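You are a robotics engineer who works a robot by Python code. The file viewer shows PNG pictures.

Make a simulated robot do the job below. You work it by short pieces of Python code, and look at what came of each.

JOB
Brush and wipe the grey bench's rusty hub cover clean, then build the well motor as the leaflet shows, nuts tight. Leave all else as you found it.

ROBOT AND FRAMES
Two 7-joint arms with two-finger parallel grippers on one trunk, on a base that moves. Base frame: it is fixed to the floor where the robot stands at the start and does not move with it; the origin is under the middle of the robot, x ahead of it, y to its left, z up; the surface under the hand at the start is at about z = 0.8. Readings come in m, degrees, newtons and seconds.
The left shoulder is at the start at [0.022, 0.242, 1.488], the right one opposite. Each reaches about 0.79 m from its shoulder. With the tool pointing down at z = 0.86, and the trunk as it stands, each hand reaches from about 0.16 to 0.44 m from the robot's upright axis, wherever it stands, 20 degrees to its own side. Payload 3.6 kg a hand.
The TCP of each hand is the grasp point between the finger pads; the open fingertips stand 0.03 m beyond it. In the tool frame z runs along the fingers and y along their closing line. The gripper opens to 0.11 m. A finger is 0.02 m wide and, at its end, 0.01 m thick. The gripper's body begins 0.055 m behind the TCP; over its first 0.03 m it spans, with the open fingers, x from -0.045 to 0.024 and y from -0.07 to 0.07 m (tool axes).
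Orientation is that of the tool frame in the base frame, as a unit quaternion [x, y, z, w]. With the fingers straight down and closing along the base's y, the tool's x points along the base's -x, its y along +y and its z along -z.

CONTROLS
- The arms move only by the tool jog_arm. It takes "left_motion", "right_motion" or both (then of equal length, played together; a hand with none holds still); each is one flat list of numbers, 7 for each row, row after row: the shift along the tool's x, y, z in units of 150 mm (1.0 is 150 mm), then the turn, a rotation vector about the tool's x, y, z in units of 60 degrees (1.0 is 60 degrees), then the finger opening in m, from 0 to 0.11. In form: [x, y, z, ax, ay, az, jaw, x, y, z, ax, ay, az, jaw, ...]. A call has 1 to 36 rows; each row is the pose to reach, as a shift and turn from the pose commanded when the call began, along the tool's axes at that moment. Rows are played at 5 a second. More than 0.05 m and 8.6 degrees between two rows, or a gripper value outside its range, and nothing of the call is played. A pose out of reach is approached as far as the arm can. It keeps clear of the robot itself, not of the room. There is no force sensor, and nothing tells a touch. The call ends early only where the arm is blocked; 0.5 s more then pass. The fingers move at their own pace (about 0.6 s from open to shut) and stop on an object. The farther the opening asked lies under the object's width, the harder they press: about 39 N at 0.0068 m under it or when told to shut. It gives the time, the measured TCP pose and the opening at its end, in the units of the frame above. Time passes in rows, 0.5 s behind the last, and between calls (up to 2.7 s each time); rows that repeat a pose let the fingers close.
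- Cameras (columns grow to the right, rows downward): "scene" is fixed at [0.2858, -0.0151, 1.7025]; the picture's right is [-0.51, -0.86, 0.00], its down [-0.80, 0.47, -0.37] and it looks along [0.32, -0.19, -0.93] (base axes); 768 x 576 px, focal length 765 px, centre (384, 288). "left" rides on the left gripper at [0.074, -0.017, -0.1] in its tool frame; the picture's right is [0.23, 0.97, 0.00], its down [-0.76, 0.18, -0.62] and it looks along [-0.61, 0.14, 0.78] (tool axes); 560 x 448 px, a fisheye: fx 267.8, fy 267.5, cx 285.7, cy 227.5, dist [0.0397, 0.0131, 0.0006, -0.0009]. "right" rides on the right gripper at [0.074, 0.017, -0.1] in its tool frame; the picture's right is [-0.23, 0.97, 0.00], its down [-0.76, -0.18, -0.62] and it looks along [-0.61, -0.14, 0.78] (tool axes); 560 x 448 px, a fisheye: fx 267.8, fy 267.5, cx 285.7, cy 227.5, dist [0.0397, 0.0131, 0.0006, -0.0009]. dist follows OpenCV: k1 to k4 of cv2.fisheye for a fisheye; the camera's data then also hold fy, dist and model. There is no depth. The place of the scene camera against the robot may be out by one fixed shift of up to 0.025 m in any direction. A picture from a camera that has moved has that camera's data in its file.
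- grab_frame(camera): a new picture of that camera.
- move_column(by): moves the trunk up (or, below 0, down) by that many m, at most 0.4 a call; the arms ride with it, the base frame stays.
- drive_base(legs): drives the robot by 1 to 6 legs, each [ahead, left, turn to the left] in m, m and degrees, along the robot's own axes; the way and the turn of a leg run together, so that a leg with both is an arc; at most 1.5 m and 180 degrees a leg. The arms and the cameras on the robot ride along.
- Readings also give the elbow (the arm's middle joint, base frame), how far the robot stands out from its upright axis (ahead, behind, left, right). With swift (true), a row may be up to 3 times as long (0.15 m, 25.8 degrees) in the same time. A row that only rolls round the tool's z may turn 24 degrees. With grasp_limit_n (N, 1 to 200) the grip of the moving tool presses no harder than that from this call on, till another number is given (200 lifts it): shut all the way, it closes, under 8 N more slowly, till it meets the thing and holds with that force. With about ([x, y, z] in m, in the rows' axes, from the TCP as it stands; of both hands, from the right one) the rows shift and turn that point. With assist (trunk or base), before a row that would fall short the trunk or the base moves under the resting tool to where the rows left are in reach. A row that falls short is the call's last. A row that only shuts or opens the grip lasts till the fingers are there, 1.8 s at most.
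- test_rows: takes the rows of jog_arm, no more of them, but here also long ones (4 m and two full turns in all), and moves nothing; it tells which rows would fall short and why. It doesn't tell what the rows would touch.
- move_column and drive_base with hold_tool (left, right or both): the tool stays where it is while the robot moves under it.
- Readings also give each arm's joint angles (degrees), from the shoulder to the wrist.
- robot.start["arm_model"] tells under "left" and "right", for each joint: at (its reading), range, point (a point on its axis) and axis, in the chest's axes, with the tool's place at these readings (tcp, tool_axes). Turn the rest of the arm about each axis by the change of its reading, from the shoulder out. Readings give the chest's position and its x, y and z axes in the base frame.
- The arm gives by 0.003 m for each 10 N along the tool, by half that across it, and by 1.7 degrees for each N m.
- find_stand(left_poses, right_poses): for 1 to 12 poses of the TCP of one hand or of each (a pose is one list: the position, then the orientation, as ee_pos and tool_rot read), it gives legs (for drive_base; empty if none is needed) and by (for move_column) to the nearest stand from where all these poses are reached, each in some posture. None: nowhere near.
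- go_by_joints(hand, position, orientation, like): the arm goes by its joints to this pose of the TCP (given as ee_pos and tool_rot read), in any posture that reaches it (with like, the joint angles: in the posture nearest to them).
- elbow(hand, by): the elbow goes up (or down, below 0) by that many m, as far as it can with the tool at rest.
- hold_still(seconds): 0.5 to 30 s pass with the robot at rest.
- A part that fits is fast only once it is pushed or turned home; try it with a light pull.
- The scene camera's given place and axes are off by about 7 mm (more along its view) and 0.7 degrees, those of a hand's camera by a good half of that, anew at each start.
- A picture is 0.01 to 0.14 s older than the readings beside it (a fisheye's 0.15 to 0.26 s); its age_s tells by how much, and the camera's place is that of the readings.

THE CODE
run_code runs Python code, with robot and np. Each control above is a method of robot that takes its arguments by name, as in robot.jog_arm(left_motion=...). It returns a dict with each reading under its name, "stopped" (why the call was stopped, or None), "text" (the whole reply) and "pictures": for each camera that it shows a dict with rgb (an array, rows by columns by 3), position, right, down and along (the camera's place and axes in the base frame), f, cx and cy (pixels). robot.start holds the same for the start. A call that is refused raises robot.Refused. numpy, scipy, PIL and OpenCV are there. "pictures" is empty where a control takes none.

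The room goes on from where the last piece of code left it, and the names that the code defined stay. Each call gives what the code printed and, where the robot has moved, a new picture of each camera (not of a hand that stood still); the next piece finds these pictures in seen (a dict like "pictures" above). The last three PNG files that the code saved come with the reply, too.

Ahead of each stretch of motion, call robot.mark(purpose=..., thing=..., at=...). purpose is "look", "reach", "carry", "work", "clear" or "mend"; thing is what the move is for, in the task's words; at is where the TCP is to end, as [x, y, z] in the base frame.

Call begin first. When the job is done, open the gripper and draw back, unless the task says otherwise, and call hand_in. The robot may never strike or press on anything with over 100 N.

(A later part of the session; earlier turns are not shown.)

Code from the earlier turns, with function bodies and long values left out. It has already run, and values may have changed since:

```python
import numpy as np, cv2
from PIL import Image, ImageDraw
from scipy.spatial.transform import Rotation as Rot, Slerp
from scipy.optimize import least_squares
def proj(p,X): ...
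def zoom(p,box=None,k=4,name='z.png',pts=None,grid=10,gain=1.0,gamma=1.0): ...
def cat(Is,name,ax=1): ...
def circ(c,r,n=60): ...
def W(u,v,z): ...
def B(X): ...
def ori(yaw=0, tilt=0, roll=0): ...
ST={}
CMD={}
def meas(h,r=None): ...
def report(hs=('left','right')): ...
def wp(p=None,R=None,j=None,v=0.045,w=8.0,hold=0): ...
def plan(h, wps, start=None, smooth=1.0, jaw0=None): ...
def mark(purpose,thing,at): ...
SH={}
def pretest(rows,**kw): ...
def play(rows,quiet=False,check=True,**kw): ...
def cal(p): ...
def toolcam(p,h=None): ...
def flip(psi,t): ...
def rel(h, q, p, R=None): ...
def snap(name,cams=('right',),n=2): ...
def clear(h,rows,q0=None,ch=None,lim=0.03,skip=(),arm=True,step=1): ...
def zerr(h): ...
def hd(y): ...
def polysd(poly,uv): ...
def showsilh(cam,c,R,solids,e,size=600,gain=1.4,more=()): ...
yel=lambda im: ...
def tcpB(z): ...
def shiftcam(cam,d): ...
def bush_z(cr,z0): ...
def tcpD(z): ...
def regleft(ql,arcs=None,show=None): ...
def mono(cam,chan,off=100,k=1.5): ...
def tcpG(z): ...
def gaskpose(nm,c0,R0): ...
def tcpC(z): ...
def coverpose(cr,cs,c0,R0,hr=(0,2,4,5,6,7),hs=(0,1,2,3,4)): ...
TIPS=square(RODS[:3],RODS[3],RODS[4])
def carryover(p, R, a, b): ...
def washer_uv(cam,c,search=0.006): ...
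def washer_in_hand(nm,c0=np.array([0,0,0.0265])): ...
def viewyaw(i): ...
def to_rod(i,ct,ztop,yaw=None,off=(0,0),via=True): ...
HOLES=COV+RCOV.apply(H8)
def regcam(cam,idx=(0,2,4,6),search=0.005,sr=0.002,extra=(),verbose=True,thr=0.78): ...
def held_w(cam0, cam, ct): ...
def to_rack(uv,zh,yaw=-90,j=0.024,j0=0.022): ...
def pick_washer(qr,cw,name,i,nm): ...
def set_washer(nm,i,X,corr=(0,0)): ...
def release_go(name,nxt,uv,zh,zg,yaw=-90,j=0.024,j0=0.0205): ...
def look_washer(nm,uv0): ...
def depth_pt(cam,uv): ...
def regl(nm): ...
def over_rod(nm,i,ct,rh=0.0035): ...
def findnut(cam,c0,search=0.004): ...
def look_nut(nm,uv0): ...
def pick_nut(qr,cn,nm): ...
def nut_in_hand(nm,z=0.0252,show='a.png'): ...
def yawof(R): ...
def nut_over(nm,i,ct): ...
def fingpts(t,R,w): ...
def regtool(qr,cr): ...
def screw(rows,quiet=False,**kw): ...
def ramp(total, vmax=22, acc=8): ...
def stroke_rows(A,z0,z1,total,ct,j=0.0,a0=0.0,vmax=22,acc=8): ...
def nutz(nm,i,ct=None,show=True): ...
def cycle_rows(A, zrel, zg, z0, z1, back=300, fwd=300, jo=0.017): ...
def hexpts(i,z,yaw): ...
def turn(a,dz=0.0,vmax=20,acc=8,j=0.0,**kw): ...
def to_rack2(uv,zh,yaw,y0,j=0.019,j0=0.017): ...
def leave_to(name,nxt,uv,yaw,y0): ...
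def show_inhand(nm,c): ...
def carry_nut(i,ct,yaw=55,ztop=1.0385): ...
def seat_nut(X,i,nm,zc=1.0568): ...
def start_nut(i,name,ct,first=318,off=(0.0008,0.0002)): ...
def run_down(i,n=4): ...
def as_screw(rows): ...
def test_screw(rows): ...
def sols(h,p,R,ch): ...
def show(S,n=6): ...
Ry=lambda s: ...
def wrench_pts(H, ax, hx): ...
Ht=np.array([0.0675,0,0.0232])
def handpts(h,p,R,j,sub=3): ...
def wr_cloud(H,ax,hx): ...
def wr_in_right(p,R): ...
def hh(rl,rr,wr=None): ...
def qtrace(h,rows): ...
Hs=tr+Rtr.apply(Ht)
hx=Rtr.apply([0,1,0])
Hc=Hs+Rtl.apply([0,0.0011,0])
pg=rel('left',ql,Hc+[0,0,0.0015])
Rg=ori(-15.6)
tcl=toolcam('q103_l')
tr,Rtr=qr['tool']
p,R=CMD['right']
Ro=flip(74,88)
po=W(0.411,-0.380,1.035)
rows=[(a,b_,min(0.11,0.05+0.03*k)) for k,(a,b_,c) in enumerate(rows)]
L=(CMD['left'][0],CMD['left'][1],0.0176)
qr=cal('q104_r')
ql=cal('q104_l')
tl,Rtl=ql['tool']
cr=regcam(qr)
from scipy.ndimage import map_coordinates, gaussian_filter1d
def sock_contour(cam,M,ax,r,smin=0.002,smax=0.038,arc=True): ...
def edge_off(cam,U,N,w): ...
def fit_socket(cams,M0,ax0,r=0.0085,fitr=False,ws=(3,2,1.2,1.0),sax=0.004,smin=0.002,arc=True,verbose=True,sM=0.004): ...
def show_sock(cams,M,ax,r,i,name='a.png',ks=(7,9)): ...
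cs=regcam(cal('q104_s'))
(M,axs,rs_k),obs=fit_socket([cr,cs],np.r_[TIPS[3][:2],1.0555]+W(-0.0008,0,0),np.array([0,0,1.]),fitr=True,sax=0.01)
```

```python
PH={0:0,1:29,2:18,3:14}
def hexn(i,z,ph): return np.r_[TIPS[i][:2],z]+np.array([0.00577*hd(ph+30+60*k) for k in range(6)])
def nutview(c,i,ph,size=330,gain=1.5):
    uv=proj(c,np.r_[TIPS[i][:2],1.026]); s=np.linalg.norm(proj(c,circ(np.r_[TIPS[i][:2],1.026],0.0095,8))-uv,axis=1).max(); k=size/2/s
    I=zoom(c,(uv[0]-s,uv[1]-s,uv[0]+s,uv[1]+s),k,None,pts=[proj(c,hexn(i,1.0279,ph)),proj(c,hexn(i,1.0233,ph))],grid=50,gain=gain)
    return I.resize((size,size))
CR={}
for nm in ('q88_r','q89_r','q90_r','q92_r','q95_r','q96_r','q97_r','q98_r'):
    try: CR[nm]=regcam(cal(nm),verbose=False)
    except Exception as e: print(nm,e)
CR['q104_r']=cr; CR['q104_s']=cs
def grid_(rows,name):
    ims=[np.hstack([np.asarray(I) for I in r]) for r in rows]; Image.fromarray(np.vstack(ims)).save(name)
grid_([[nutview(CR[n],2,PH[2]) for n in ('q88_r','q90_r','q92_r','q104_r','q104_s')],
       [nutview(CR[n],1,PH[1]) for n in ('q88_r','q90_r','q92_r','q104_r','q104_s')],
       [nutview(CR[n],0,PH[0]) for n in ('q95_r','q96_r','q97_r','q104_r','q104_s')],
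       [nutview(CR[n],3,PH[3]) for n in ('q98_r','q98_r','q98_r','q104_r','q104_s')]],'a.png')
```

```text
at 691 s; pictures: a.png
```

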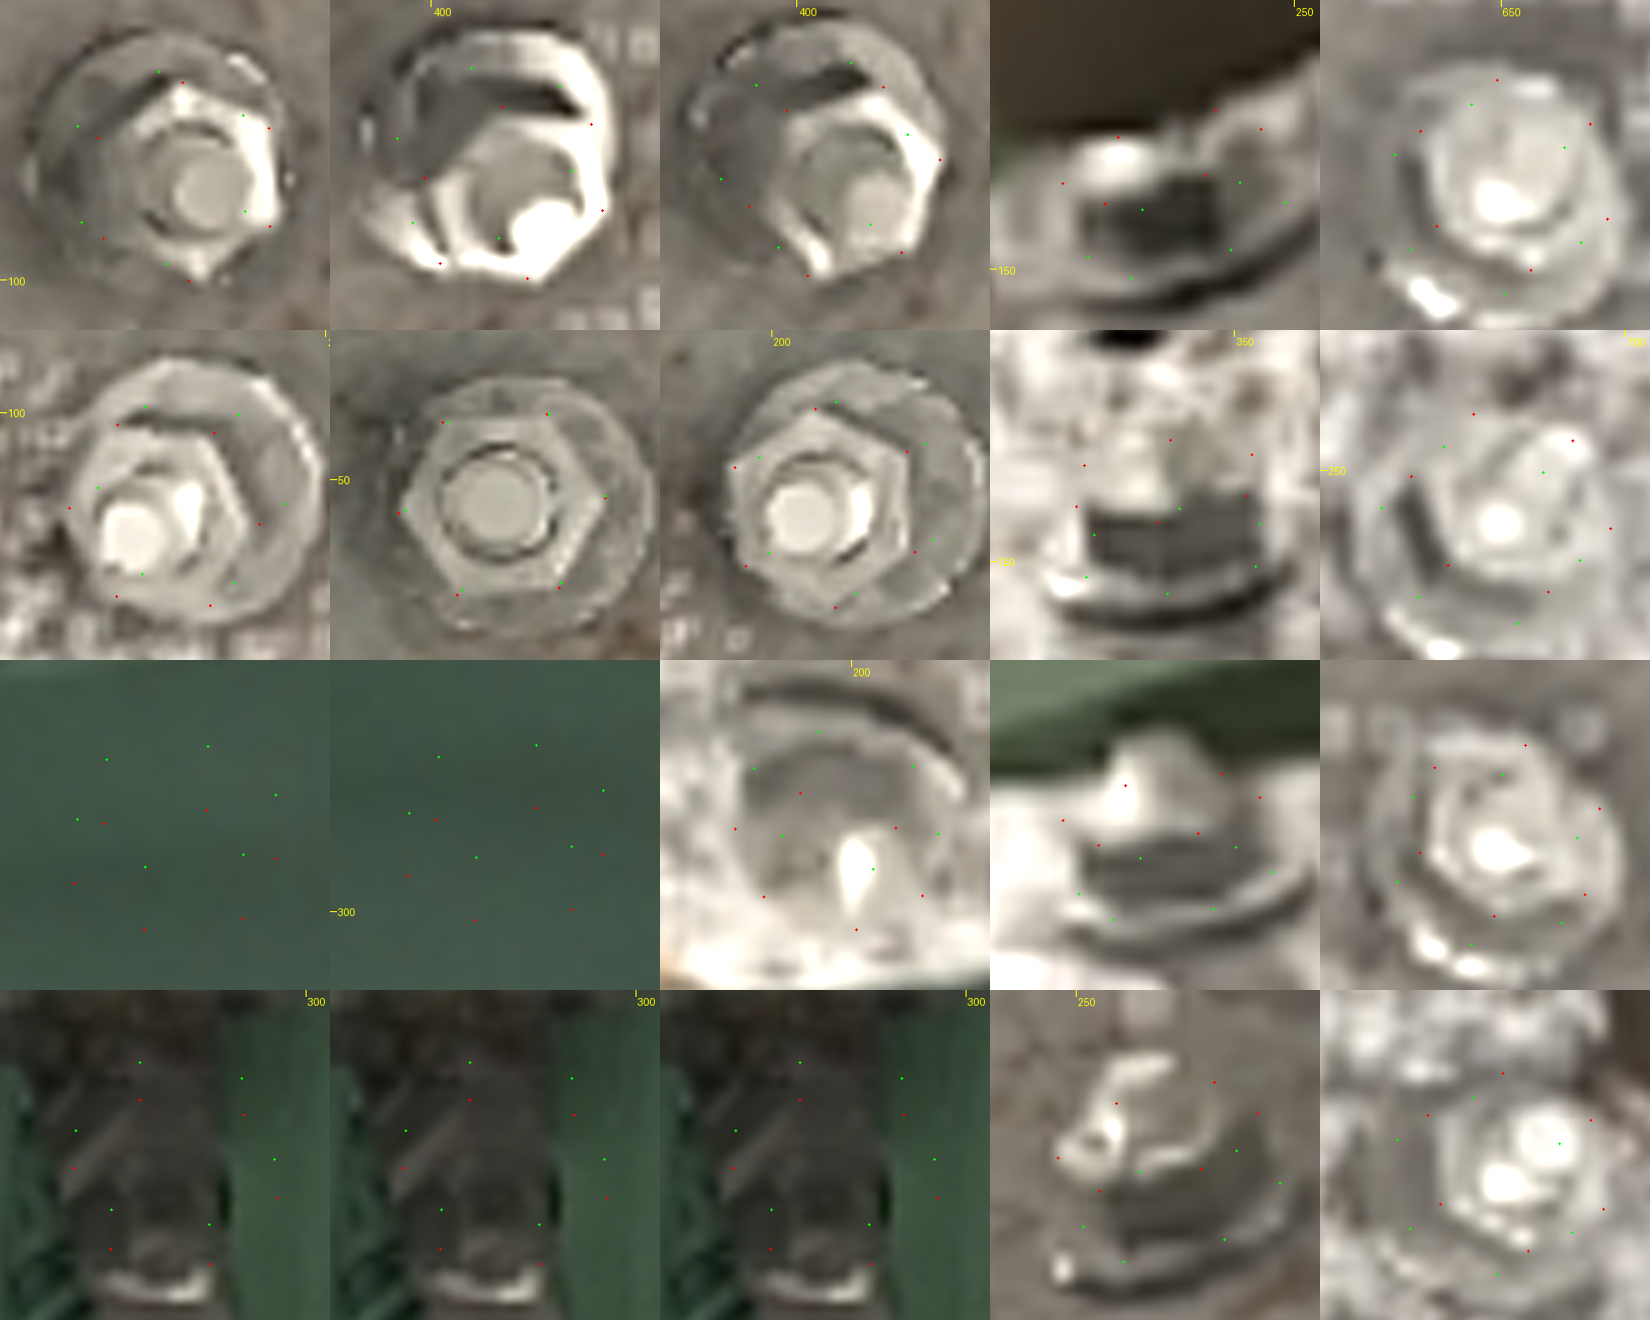

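```python
RS=0.0084
def look_sock(nm,i,M0,show=True,cams=('r','s')):
    snap(nm,('right','scene','left'),n=3); cr=regcam(cal(nm+'_r'),verbose=False); cs=regcam(cal(nm+'_s'),verbose=False)
    ax0=CMD['left'][1].apply([0,0,-1.0])
    (M,a,r),obs=fit_socket([c for c,k in ((cr,'r'),(cs,'s')) if k in cams],M0,ax0,r=RS,sax=0.004)
    print(nm,'mouth-axis',(B(M-TIPS[i])*1000)[:2].round(2),'z',round(M[2],4),'M-cmd',(B(M-CMD['left'][0])*1000).round(2))
    if show: show_sock([cr,cs],M,a,r,i)
    return M,cr,cs
M,cr,cs=look_sock('q105',3,M,show=False)
p,R=CMD['left']; d=np.r_[(TIPS[3]-M)[:2]*0.9,1.0325-M[2]]
mark('work','near-right nut with the wrench',p+d+[0,0,-0.009])
play({'left':[(p+d*[a,a,b],R,0.0) for a,b in ((0.6,0.25),(1,0.6),(1,0.85),(1,0.97),(1,1),(1,1))]})
M,cr,cs=look_sock('q106',3,M+d)
```

```text
fit n [63, 63] mad 0.2 r 8.4 tilt [ 0.38 -1.47]
q105 mouth-axis [-0.86 -0.91] z 1.0577 M-cmd [   0.09   -1.98 -168.01]
left B [ 0.4057 -0.3039  1.2026] err mm [-0.9 -0.1  2.1] deg [ 0.11  0.23 -0.34] jaw 0.0174 J [47.1, 11.0, -68.5, 96.5, 95.1, -129.6, 77.2] elb [ 0.192 -0.11   1.347]
t 692.7 stopped None base [-0.0511, -0.48, 10.1] chest [-0.0483, -0.4766, 1.5505] [-0.664, 0.099]
fit n [59, 65] mad 0.2 r 8.4 tilt [ 0.34 -1.34]
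q106 mouth-axis [ 0.02 -0.24] z 1.0315 M-cmd [   0.2    -2.13 -169.03]
at 693 s; pictures: scene, left, a.png
```

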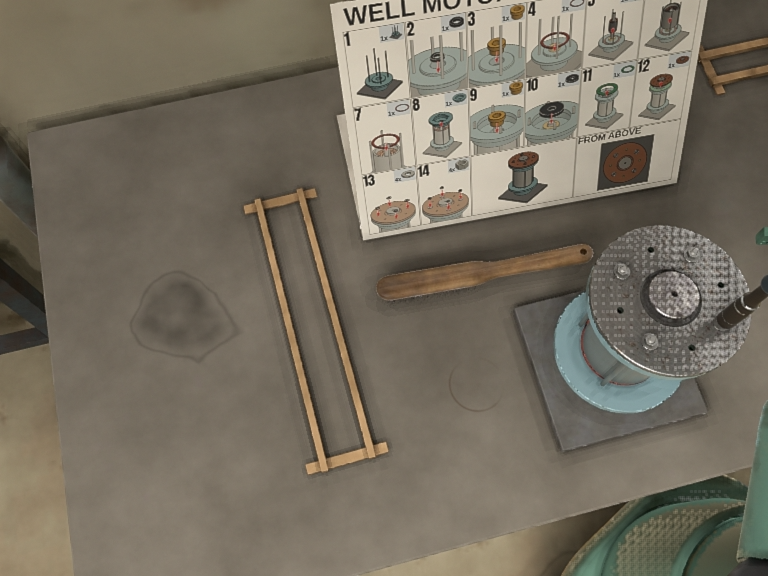

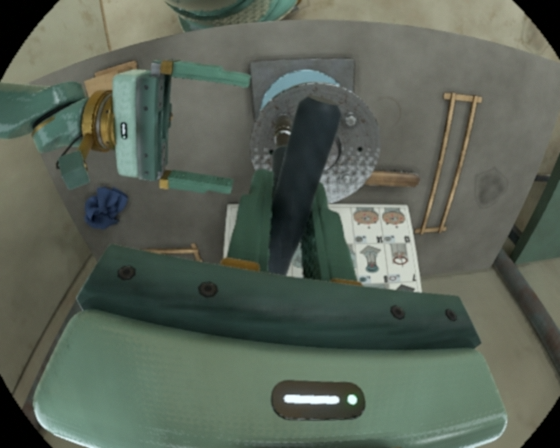

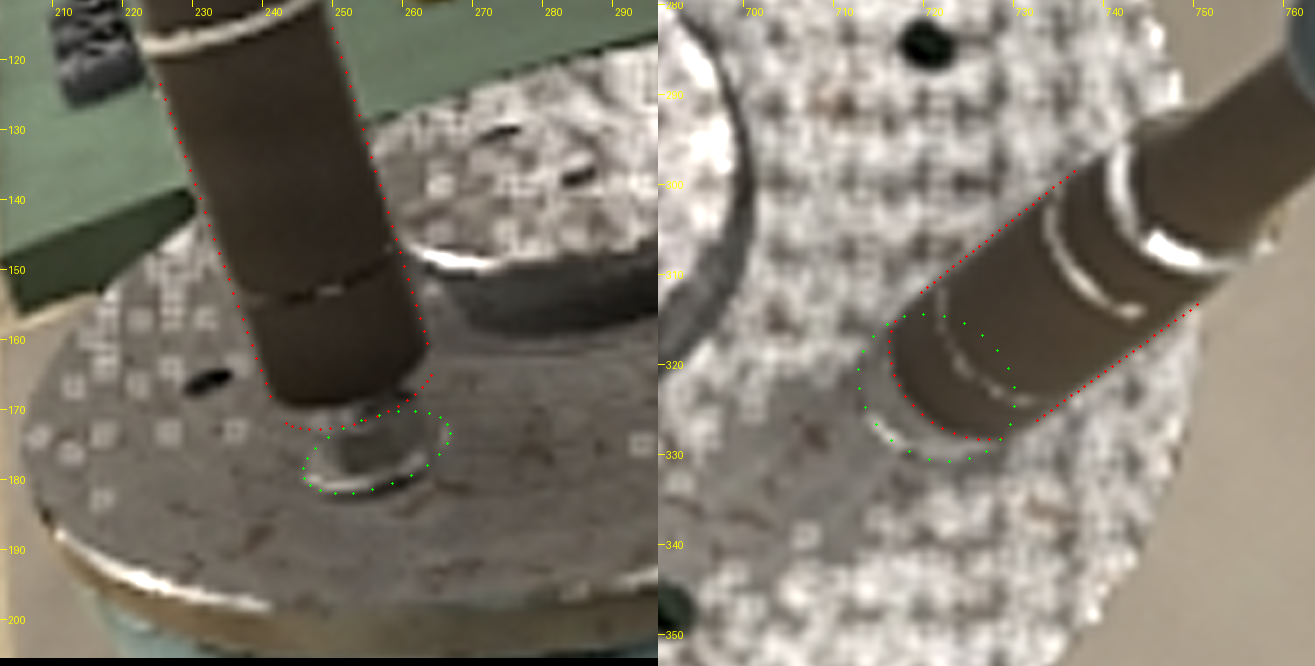

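```python
def refit(nm,i,M0,show=True,sax=0.001):
    cr=regcam(cal(nm+'_r'),verbose=False); cs=regcam(cal(nm+'_s'),verbose=False); ax0=SH[nm+'_l']['cmd'][1].apply([0,0,-1.0]); best=None
    for dz in (0,0.002,-0.002,0.004):
        (M,a,r),obs=fit_socket([cr,cs],M0+[0,0,dz],ax0,r=RS,sax=sax,ws=(3,2,1.2,1.0),verbose=False)
        sc=sum((np.abs(((sock_contour(c,M,a,r)[0]-E)*N).sum(1))[ok]<0.6).sum() for c,E,N,ok in obs)
        if best is None or sc>best[0]: best=(sc,M,a)
    sc,M,a=best; print(nm,'n',sc,'mouth-axis',(B(M-TIPS[i])*1000)[:2].round(2),'z',round(M[2],4),'M-cmd',(B(M-SH[nm+'_l']['cmd'][0])*1000).round(2),'tilt',np.degrees(B(a)[:2]).round(2))
    if show: show_sock([cr,cs],M,a,RS,i)
    return M,cr,cs
def look_sock(nm,i,M0,show=True):
    snap(nm,('right','scene','left'),n=3); return refit(nm,i,M0,show)
_=refit('q105',3,np.r_[TIPS[3][:2],1.057],show=False)
M,cr,cs=refit('q106',3,M)
```

```text
q105 n 112 mouth-axis [-0.75 -1.32] z 1.0577 M-cmd [   0.2    -2.39 -167.99] tilt [ 0.01 -0.02]
q106 n 113 mouth-axis [ 0.12 -0.65] z 1.0309 M-cmd [   0.29   -2.54 -169.62] tilt [ 0.03 -0.  ]
at 693 s; pictures: a.png
```

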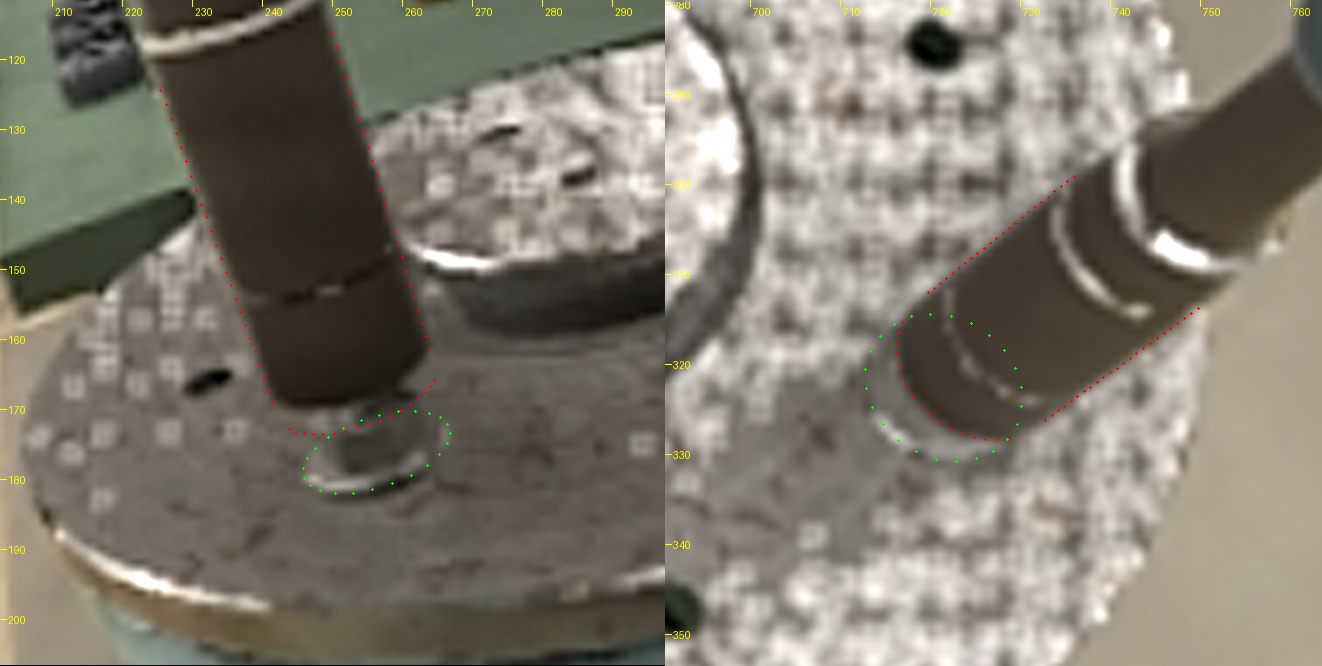

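```python
def fit_socket2(cams,M0,ax,ws=(4.5,2.5,1.5,1.0),so=0.25):
    nc=len(cams); x=np.zeros(3+3*nc)
    def model(x,k): U,N=sock_contour(cams[k],M0+x[:3],ax,RS); return U+x[3+3*k:5+3*k]+N*x[5+3*k],N
    for w in ws:
        obs=[]
        for k,c in enumerate(cams):
            U,N=model(x,k); o,ok=edge_off(c,U,N,w); obs.append((U+o[:,None]*N,N,ok))
        f=lambda x: np.r_[np.concatenate([np.arcsinh(((model(x,k)[0]-E)*N).sum(1)[ok]/0.3) for k,(E,N,ok) in enumerate(obs)]),x[:3]/0.005,x[3:]/so]
        s=least_squares(f,x,x_scale=[1e-3]*3+[1]*(3*nc)); x=s.x
    return M0+x[:3],x[3:],[(int((np.abs(((model(x,k)[0]-E)*N).sum(1))<0.6)[ok].sum()),int(((np.abs(((model(x,k)[0]-E)*N).sum(1))<0.6)&ok)[-17:].sum())) for k,(E,N,ok) in enumerate(obs)]
def refit(nm,i,M0,show=True):
    cr=regcam(cal(nm+'_r'),verbose=False); cs=regcam(cal(nm+'_s'),verbose=False); a=SH[nm+'_l']['cmd'][1].apply([0,0,-1.0])
    M,o,n=fit_socket2([cr,cs],M0,a)
    print(nm,'mouth-axis',(B(M-TIPS[i])*1000)[:2].round(2),'z',round(M[2],4),'M-cmd',(B(M-SH[nm+'_l']['cmd'][0])*1000).round(2),'px off',o.round(2),n)
    if show: show_sock([cr,cs],M,a,RS,i)
    return M,cr,cs
_=refit('q105',3,np.r_[TIPS[3][:2],1.057],show=False)
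M,cr,cs=refit('q106',3,np.r_[TIPS[3][:2],1.033]); _=regcam(cal('q106_r')); _=regcam(cal('q106_s')); print(SH['q106_r'].get('age_s'),SH['q106_s'].get('age_s'))
```

```text
q105 mouth-axis [-0.69 -1.01] z 1.0574 M-cmd [   0.26   -2.08 -168.23] px off [ 0.18 -0.11 -0.2   0.1   0.31  0.03] [(62, 16), (64, 17)]
q106 mouth-axis [0.03 0.47] z 1.0331 M-cmd [   0.21   -1.42 -167.4 ] px off [ 0.28 -0.17 -0.07  0.13  0.43  0.02] [(62, 17), (63, 17)]
regcam [0, 2, 4, 6] shift [ 0.91 -0.2   1.32] [0.03 0.01 0.01] res [-0.18  0.11  0.23 -0.15 -0.14  0.07  0.11 -0.05]
regcam [0, 2, 4, 6] shift [-0.21  0.49  1.19] [-0.    0.02  0.06] res [ 0.03  0.06 -0.12 -0.05  0.17  0.07 -0.06 -0.08]
0.232 0.104
at 693 s; pictures: a.png
```

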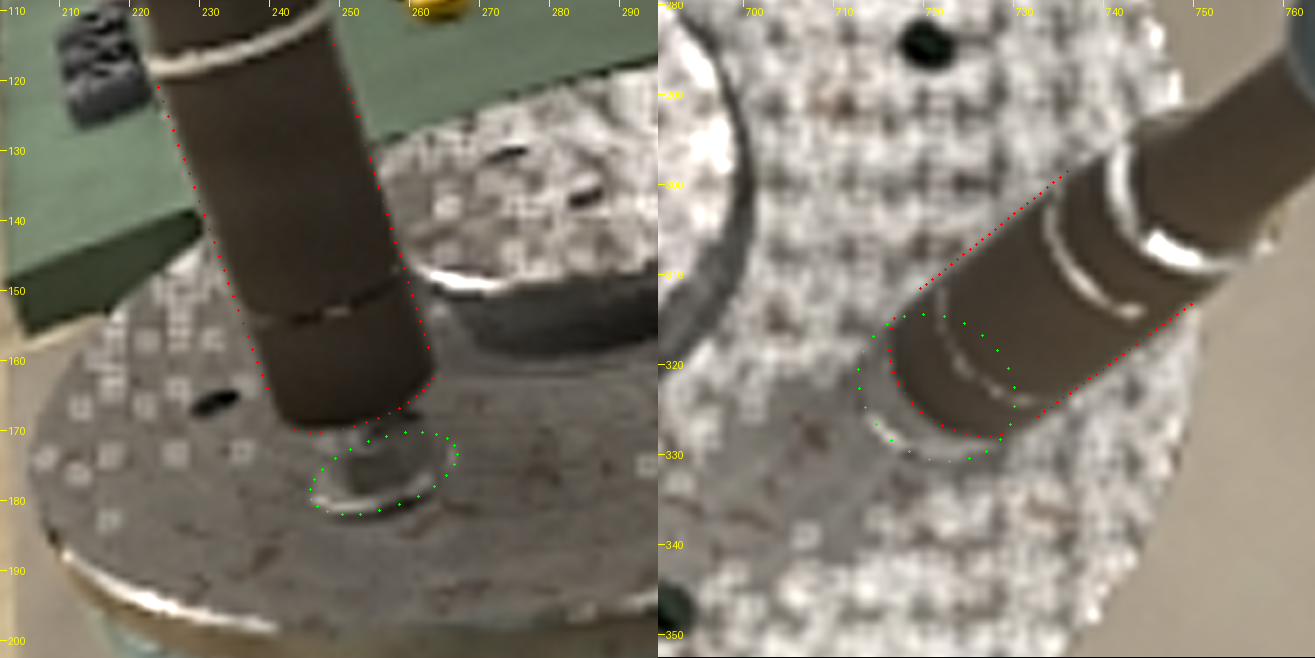

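```python
p,R=CMD['left']; d=np.r_[(TIPS[3]-M)[:2]*0.5,-0.0075]
play({'left':[(p+d*[1,1,b],R,0.0) for b in (0.35,0.7,0.9,1,1)]})
M,cr,cs=look_sock('q107',3,M+d+[0,0,0.001])
```

```text
left B [ 0.4053 -0.3045  1.1973] err mm [-1.3 -0.4  4.3] deg [ 0.23  0.34 -0.34] jaw 0.0174 J [46.8, 10.6, -68.5, 95.7, 94.3, -129.1, 76.5] elb [ 0.192 -0.117  1.346]
t 693.8 stopped None base [-0.0511, -0.48, 10.1] chest [-0.0512, -0.4759, 1.5513] [-0.664, 0.099]
q107 mouth-axis [-0.46 -0.39] z 1.029 M-cmd [  -0.26   -2.04 -164.03] px off [ 0.2  -0.13 -0.06  0.09  0.31  0.01] [(59, 17), (60, 16)]
at 694 s; pictures: scene, left, a.png
```

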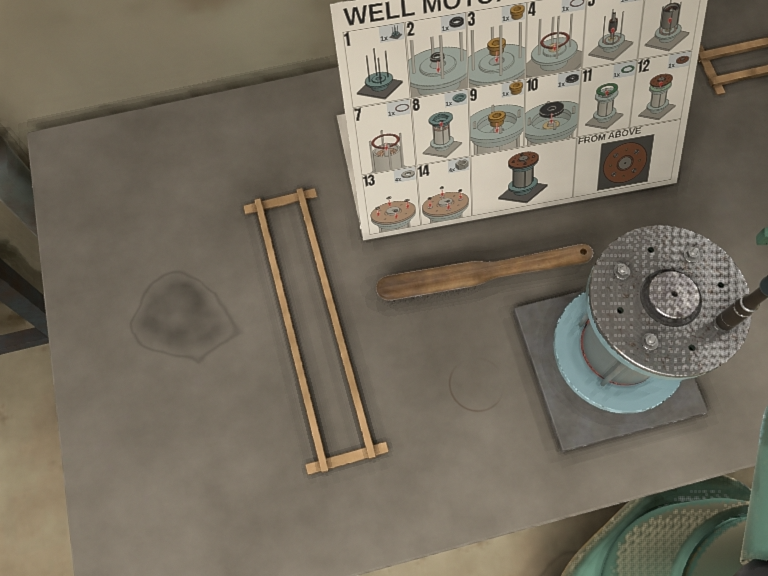

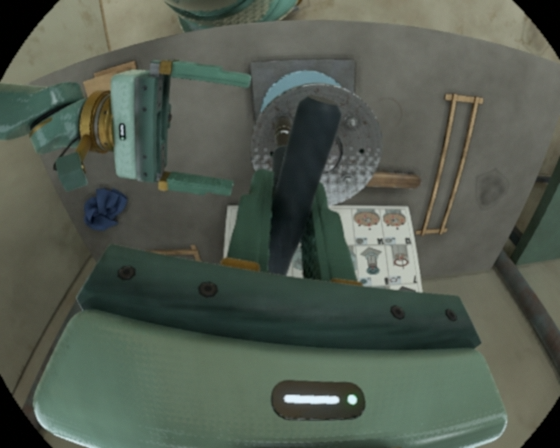

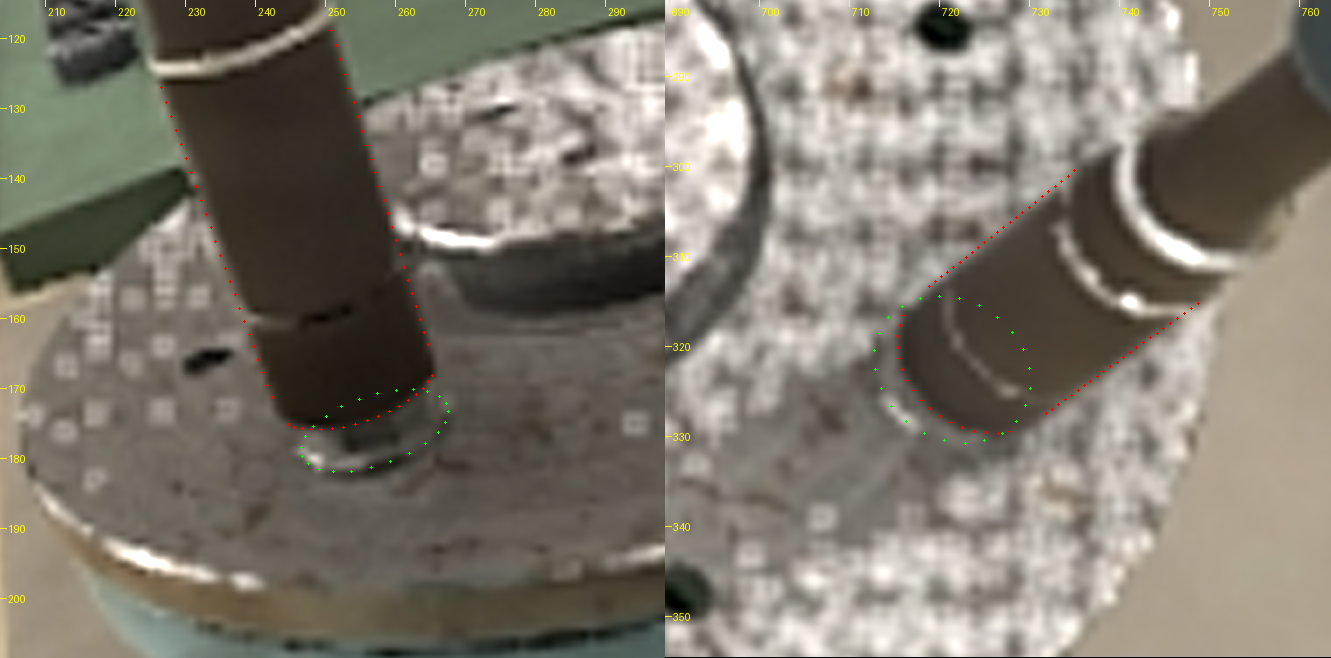

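```python
def turnL(a,d=(0,0,0),vmax=7,acc=4,hold=1,quiet=False):
    p,R=CMD['left']; r=ramp(a,vmax,acc); d=np.asarray(d,float)
    rows=[(p+d*x/a,R*Rot.from_rotvec([0,0,np.radians(x)]),0.0) for x in r]; play({'left':rows+[rows[-1]]*hold},quiet=quiet)
    e=np.degrees((meas('left')[1]*CMD['left'][1].inv()).as_rotvec()); print('yaw cmd',round(yawof(CMD['left'][1]),1),'lag deg',e[2].round(2),'jaw',ST['left_gripper_width'],'zerr',zerr('left').round(1))
turnL(30,(0,0,0.0007))
M,cr,cs=look_sock('q108',3,M-[0,0,0.001])
```

```text
left B [ 0.4051 -0.3035  1.195 ] err mm [-1.4  0.6  1.3] deg [ 0.33 -0.09 -0.41] jaw 0.0174 J [45.6, 10.5, -67.8, 96.0, 92.9, -129.4, 46.0] elb [ 0.188 -0.119  1.342]
t 695.6 stopped None base [-0.0511, -0.48, 10.1] chest [-0.0488, -0.4761, 1.5508] [-0.664, 0.099]
yaw cmd -45.6 lag deg -0.41 jaw 0.0174 zerr 1.3
q108 mouth-axis [-0.19 -0.56] z 1.0254 M-cmd [   0.     -2.21 -168.32] px off [ 0.08 -0.04 -0.08  0.01  0.1   0.07] [(55, 10), (58, 13)]
at 696 s; pictures: scene, left, a.png
```

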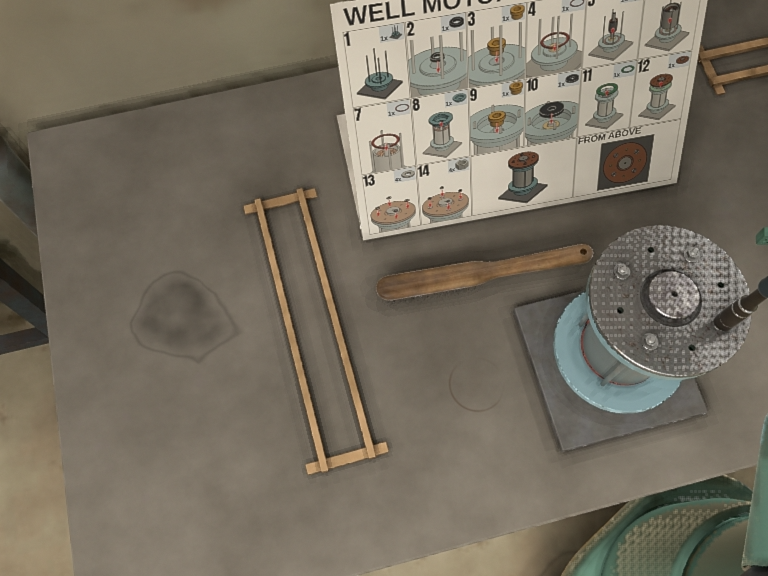

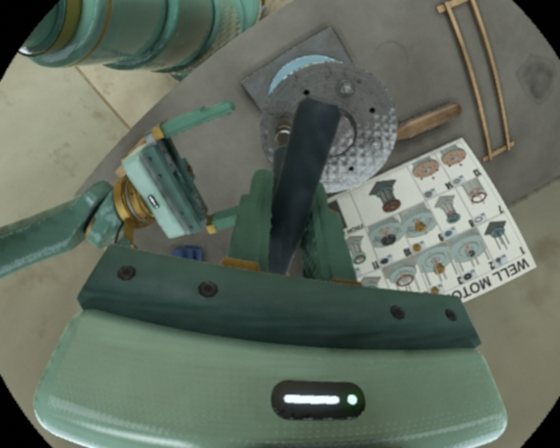

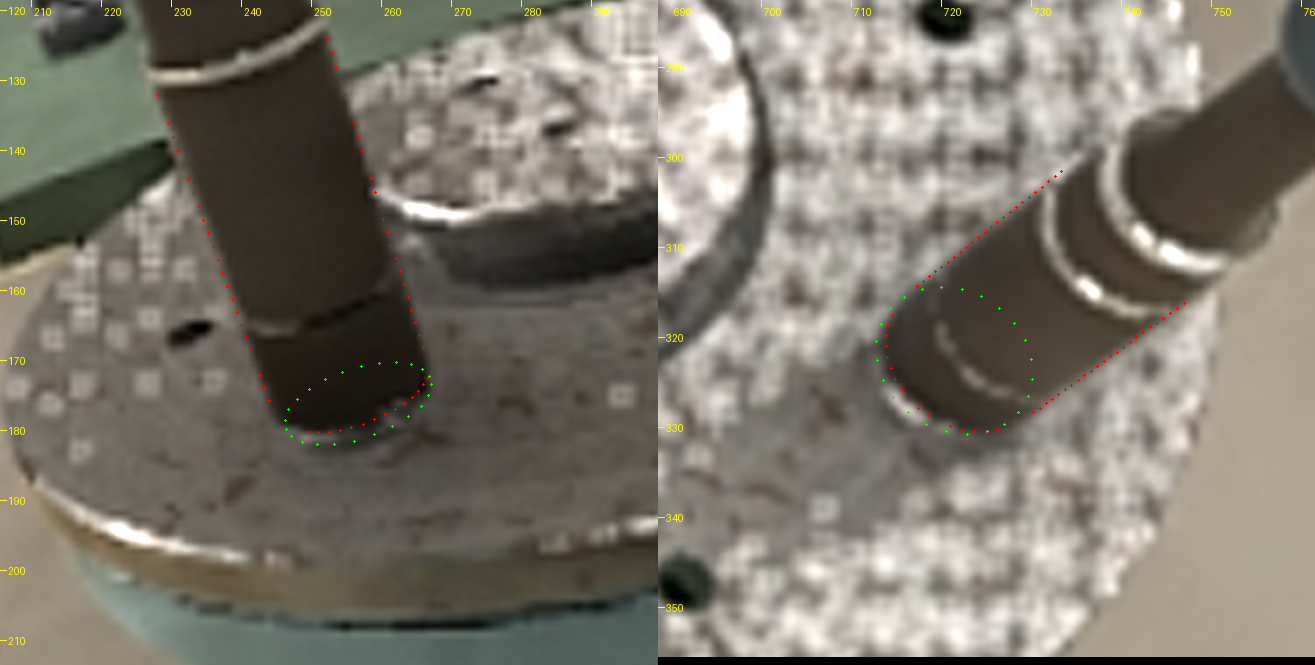

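```python
p,R=CMD['left']; play({'left':[(p+[0,0,-dz],R,0.0) for dz in (0.0018,0.003)]},quiet=True)
turnL(15,hold=0)
M,cr,cs=look_sock('q109',3,M-[0,0,0.002])
def handle_view(names,name='b.png'):
    cat([zoom(toolcam(n+'_l'),(255,85,355,280),4,None,pts=[proj(toolcam(n+'_l'),x) for x in wrench_pts(np.array([0,0,0.003]),np.array([0,0,1.]),np.array([1.,0,0]))[:1]],gain=1.6,grid=20) for n in names],name)
handle_view(['q108','q109'])
```

```text
left B [ 0.4043 -0.3031  1.1932] err mm [-2.3  1.   2.5] deg [ 0.27 -0.24  0.09] jaw 0.0174 J [45.5, 10.7, -67.8, 96.0, 92.4, -128.7, 30.9] elb [ 0.19  -0.121  1.34 ]
t 697.3 stopped None base [-0.0511, -0.48, 10.1] chest [-0.0491, -0.476, 1.5508] [-0.664, 0.099]
yaw cmd -60.6 lag deg 0.09 jaw 0.0174 zerr 2.5
q109 mouth-axis [-0.04 -0.47] z 1.0242 M-cmd [   0.15   -2.12 -166.49] px off [ 0.07 -0.05 -0.08  0.04  0.11  0.04] [(58, 16), (58, 15)]
at 697 s; pictures: scene, left, a.png, b.png
```

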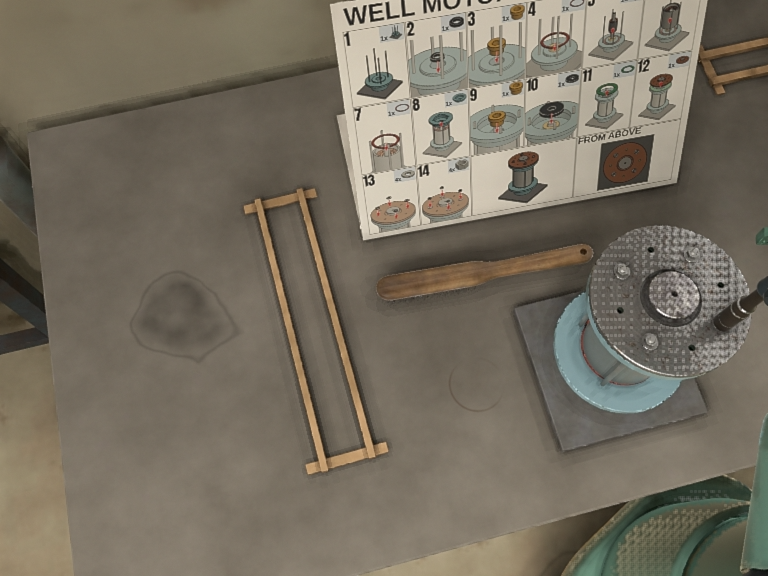

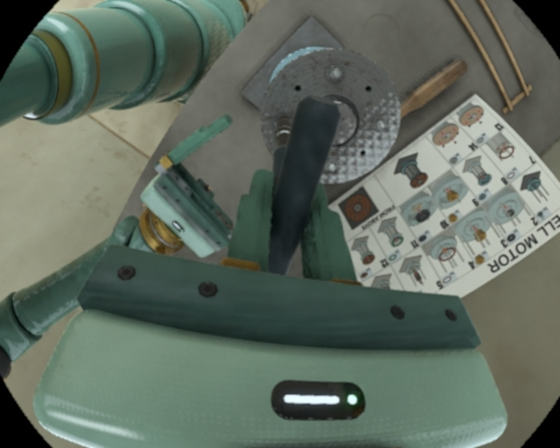

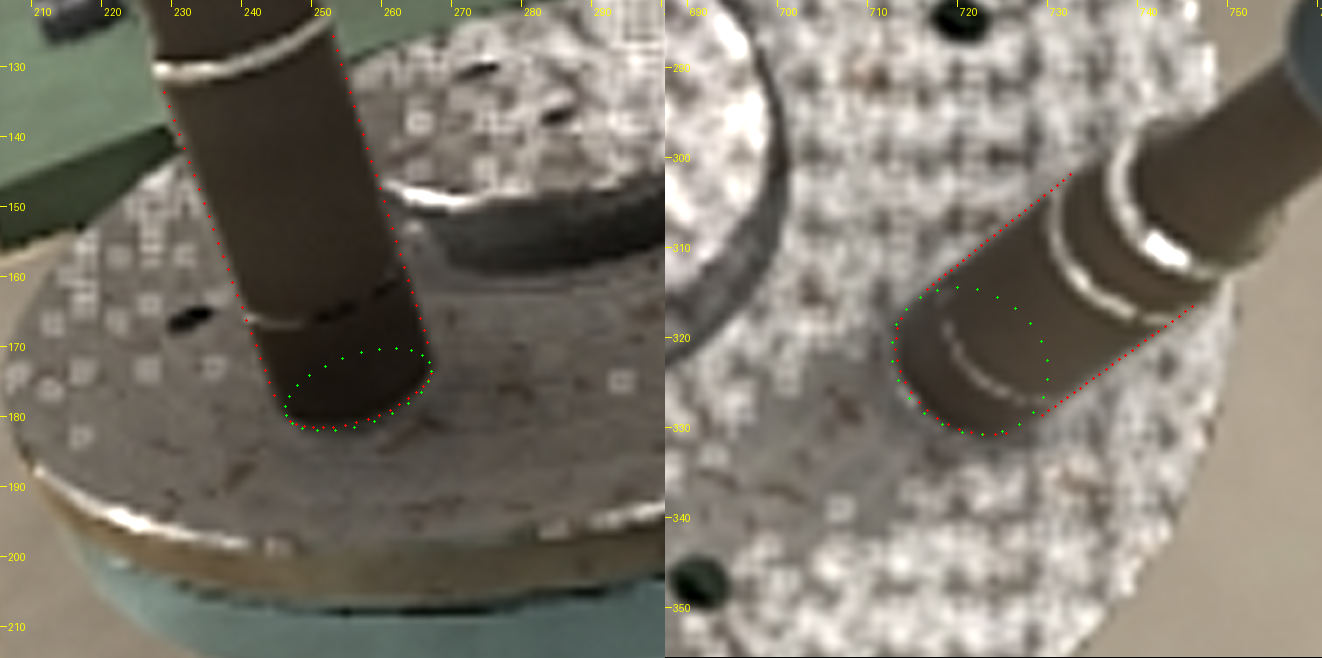

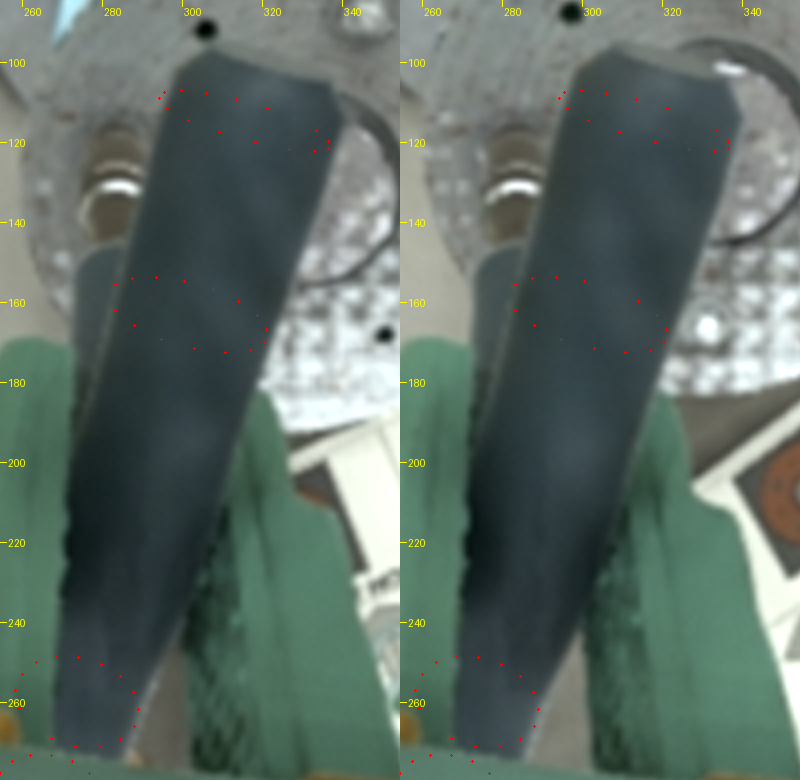

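```python
def lagL(): return np.degrees((meas('left')[1]*CMD['left'][1].inv()).as_rotvec())[2]
LOG={3:[(-45.6,-0.41,0.0174),(-60.6,0.09,0.0174)]}
for k in range(3):
    turnL(10,hold=0,quiet=True); LOG[3].append((round(yawof(CMD['left'][1]),1),round(lagL(),2),ST['left_gripper_width']))
    if lagL()>1.4 or ST['left_gripper_width']>0.018: break
M,cr,cs=look_sock('q110',3,M); handle_view(['q109','q110'])
```

```text
yaw cmd -70.6 lag deg 0.41 jaw 0.0174 zerr 2.5
yaw cmd -80.6 lag deg 0.6 jaw 0.0174 zerr 2.5
yaw cmd -90.6 lag deg 0.59 jaw 0.0174 zerr 2.4
q110 mouth-axis [ 0.01 -0.4 ] z 1.0242 M-cmd [   0.21   -2.05 -166.47] px off [ 0.08 -0.05 -0.07  0.05  0.11  0.07] [(58, 17), (56, 14)]
at 700 s; pictures: scene, left, a.png, b.png
```

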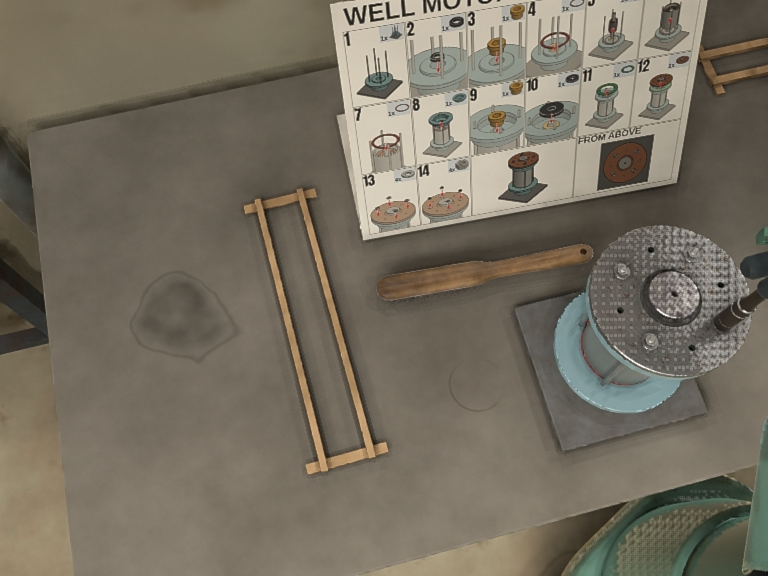

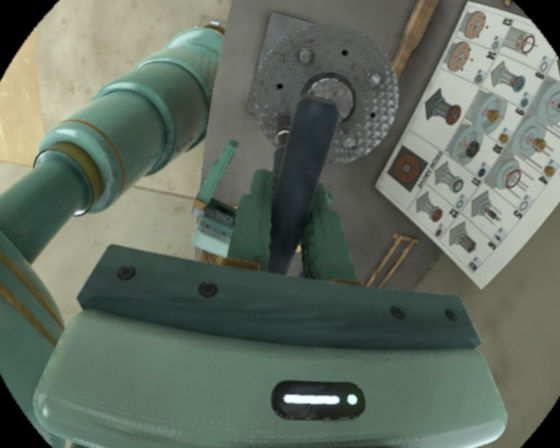

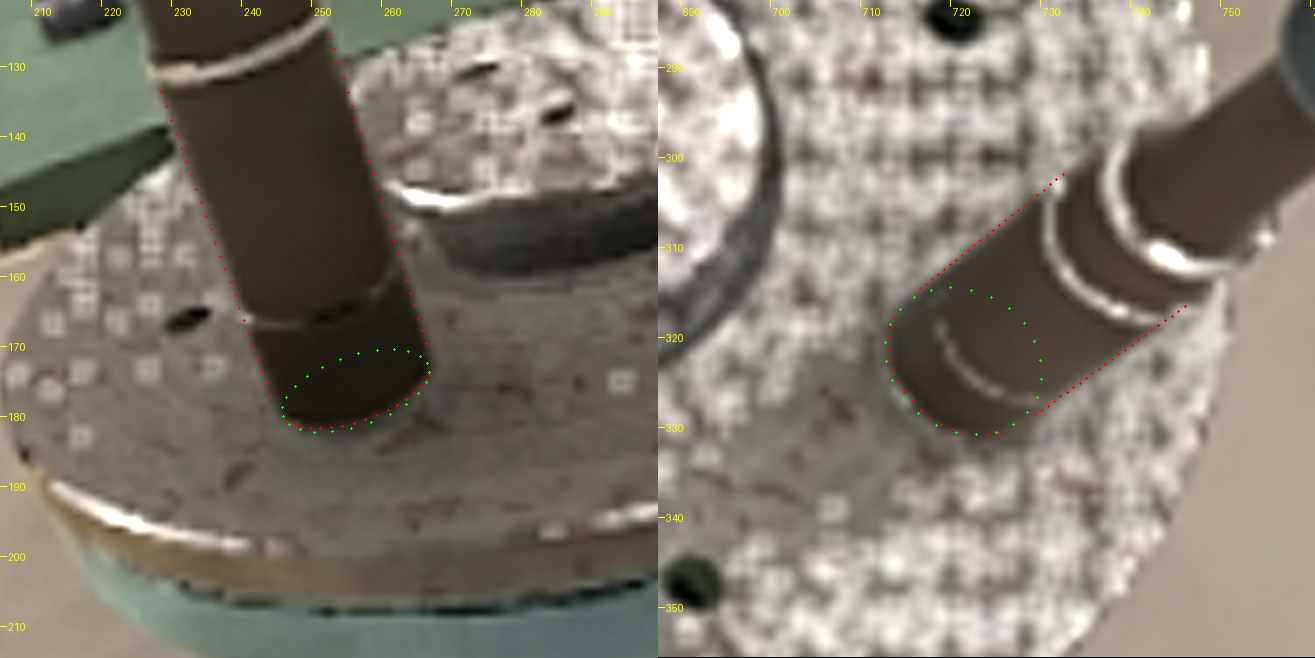

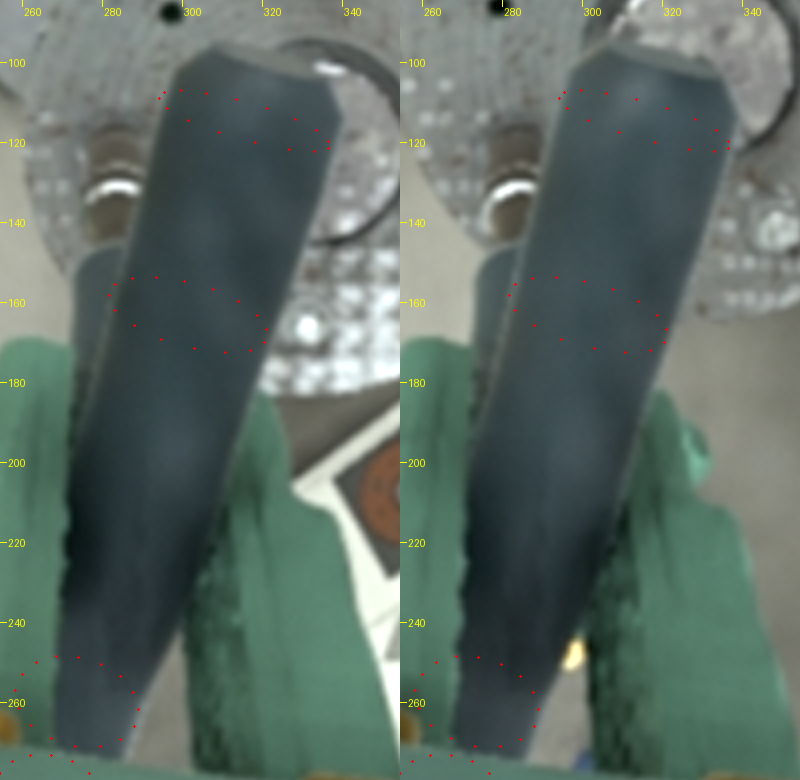

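```python
for k in range(4):
    turnL(12,hold=0,quiet=True); LOG[3].append((round(yawof(CMD['left'][1]),1),round(lagL(),2),ST['left_gripper_width']))
    if lagL()>1.4 or ST['left_gripper_width']>0.018: break
report(('left',)); M,cr,cs=look_sock('q111',3,M); handle_view(['q110','q111'])
```

```text
yaw cmd -102.6 lag deg 1.02 jaw 0.0175 zerr 1.3
yaw cmd -114.6 lag deg 0.81 jaw 0.0176 zerr 1.3
yaw cmd -126.6 lag deg 1.24 jaw 0.0177 zerr 1.3
yaw cmd -138.6 lag deg 1.78 jaw 0.0182 zerr 1.3
left B [ 0.4061 -0.3043  1.192 ] err mm [-0.5 -0.2  1.3] deg [-0.1  -0.06  1.78] jaw 0.0182 J [43.8, 9.9, -65.6, 95.7, 92.1, -130.9, -45.7] elb [ 0.185 -0.124  1.336]
t 704.0 stopped None base [-0.0511, -0.48, 10.1] chest [-0.0487, -0.476, 1.5508] [-0.664, 0.099]
q111 mouth-axis [-0.   -0.32] z 1.0242 M-cmd [   0.19   -1.97 -166.54] px off [ 0.08 -0.05 -0.08  0.02  0.08  0.04] [(61, 16), (59, 16)]
at 704 s; pictures: scene, left, a.png, b.png
```

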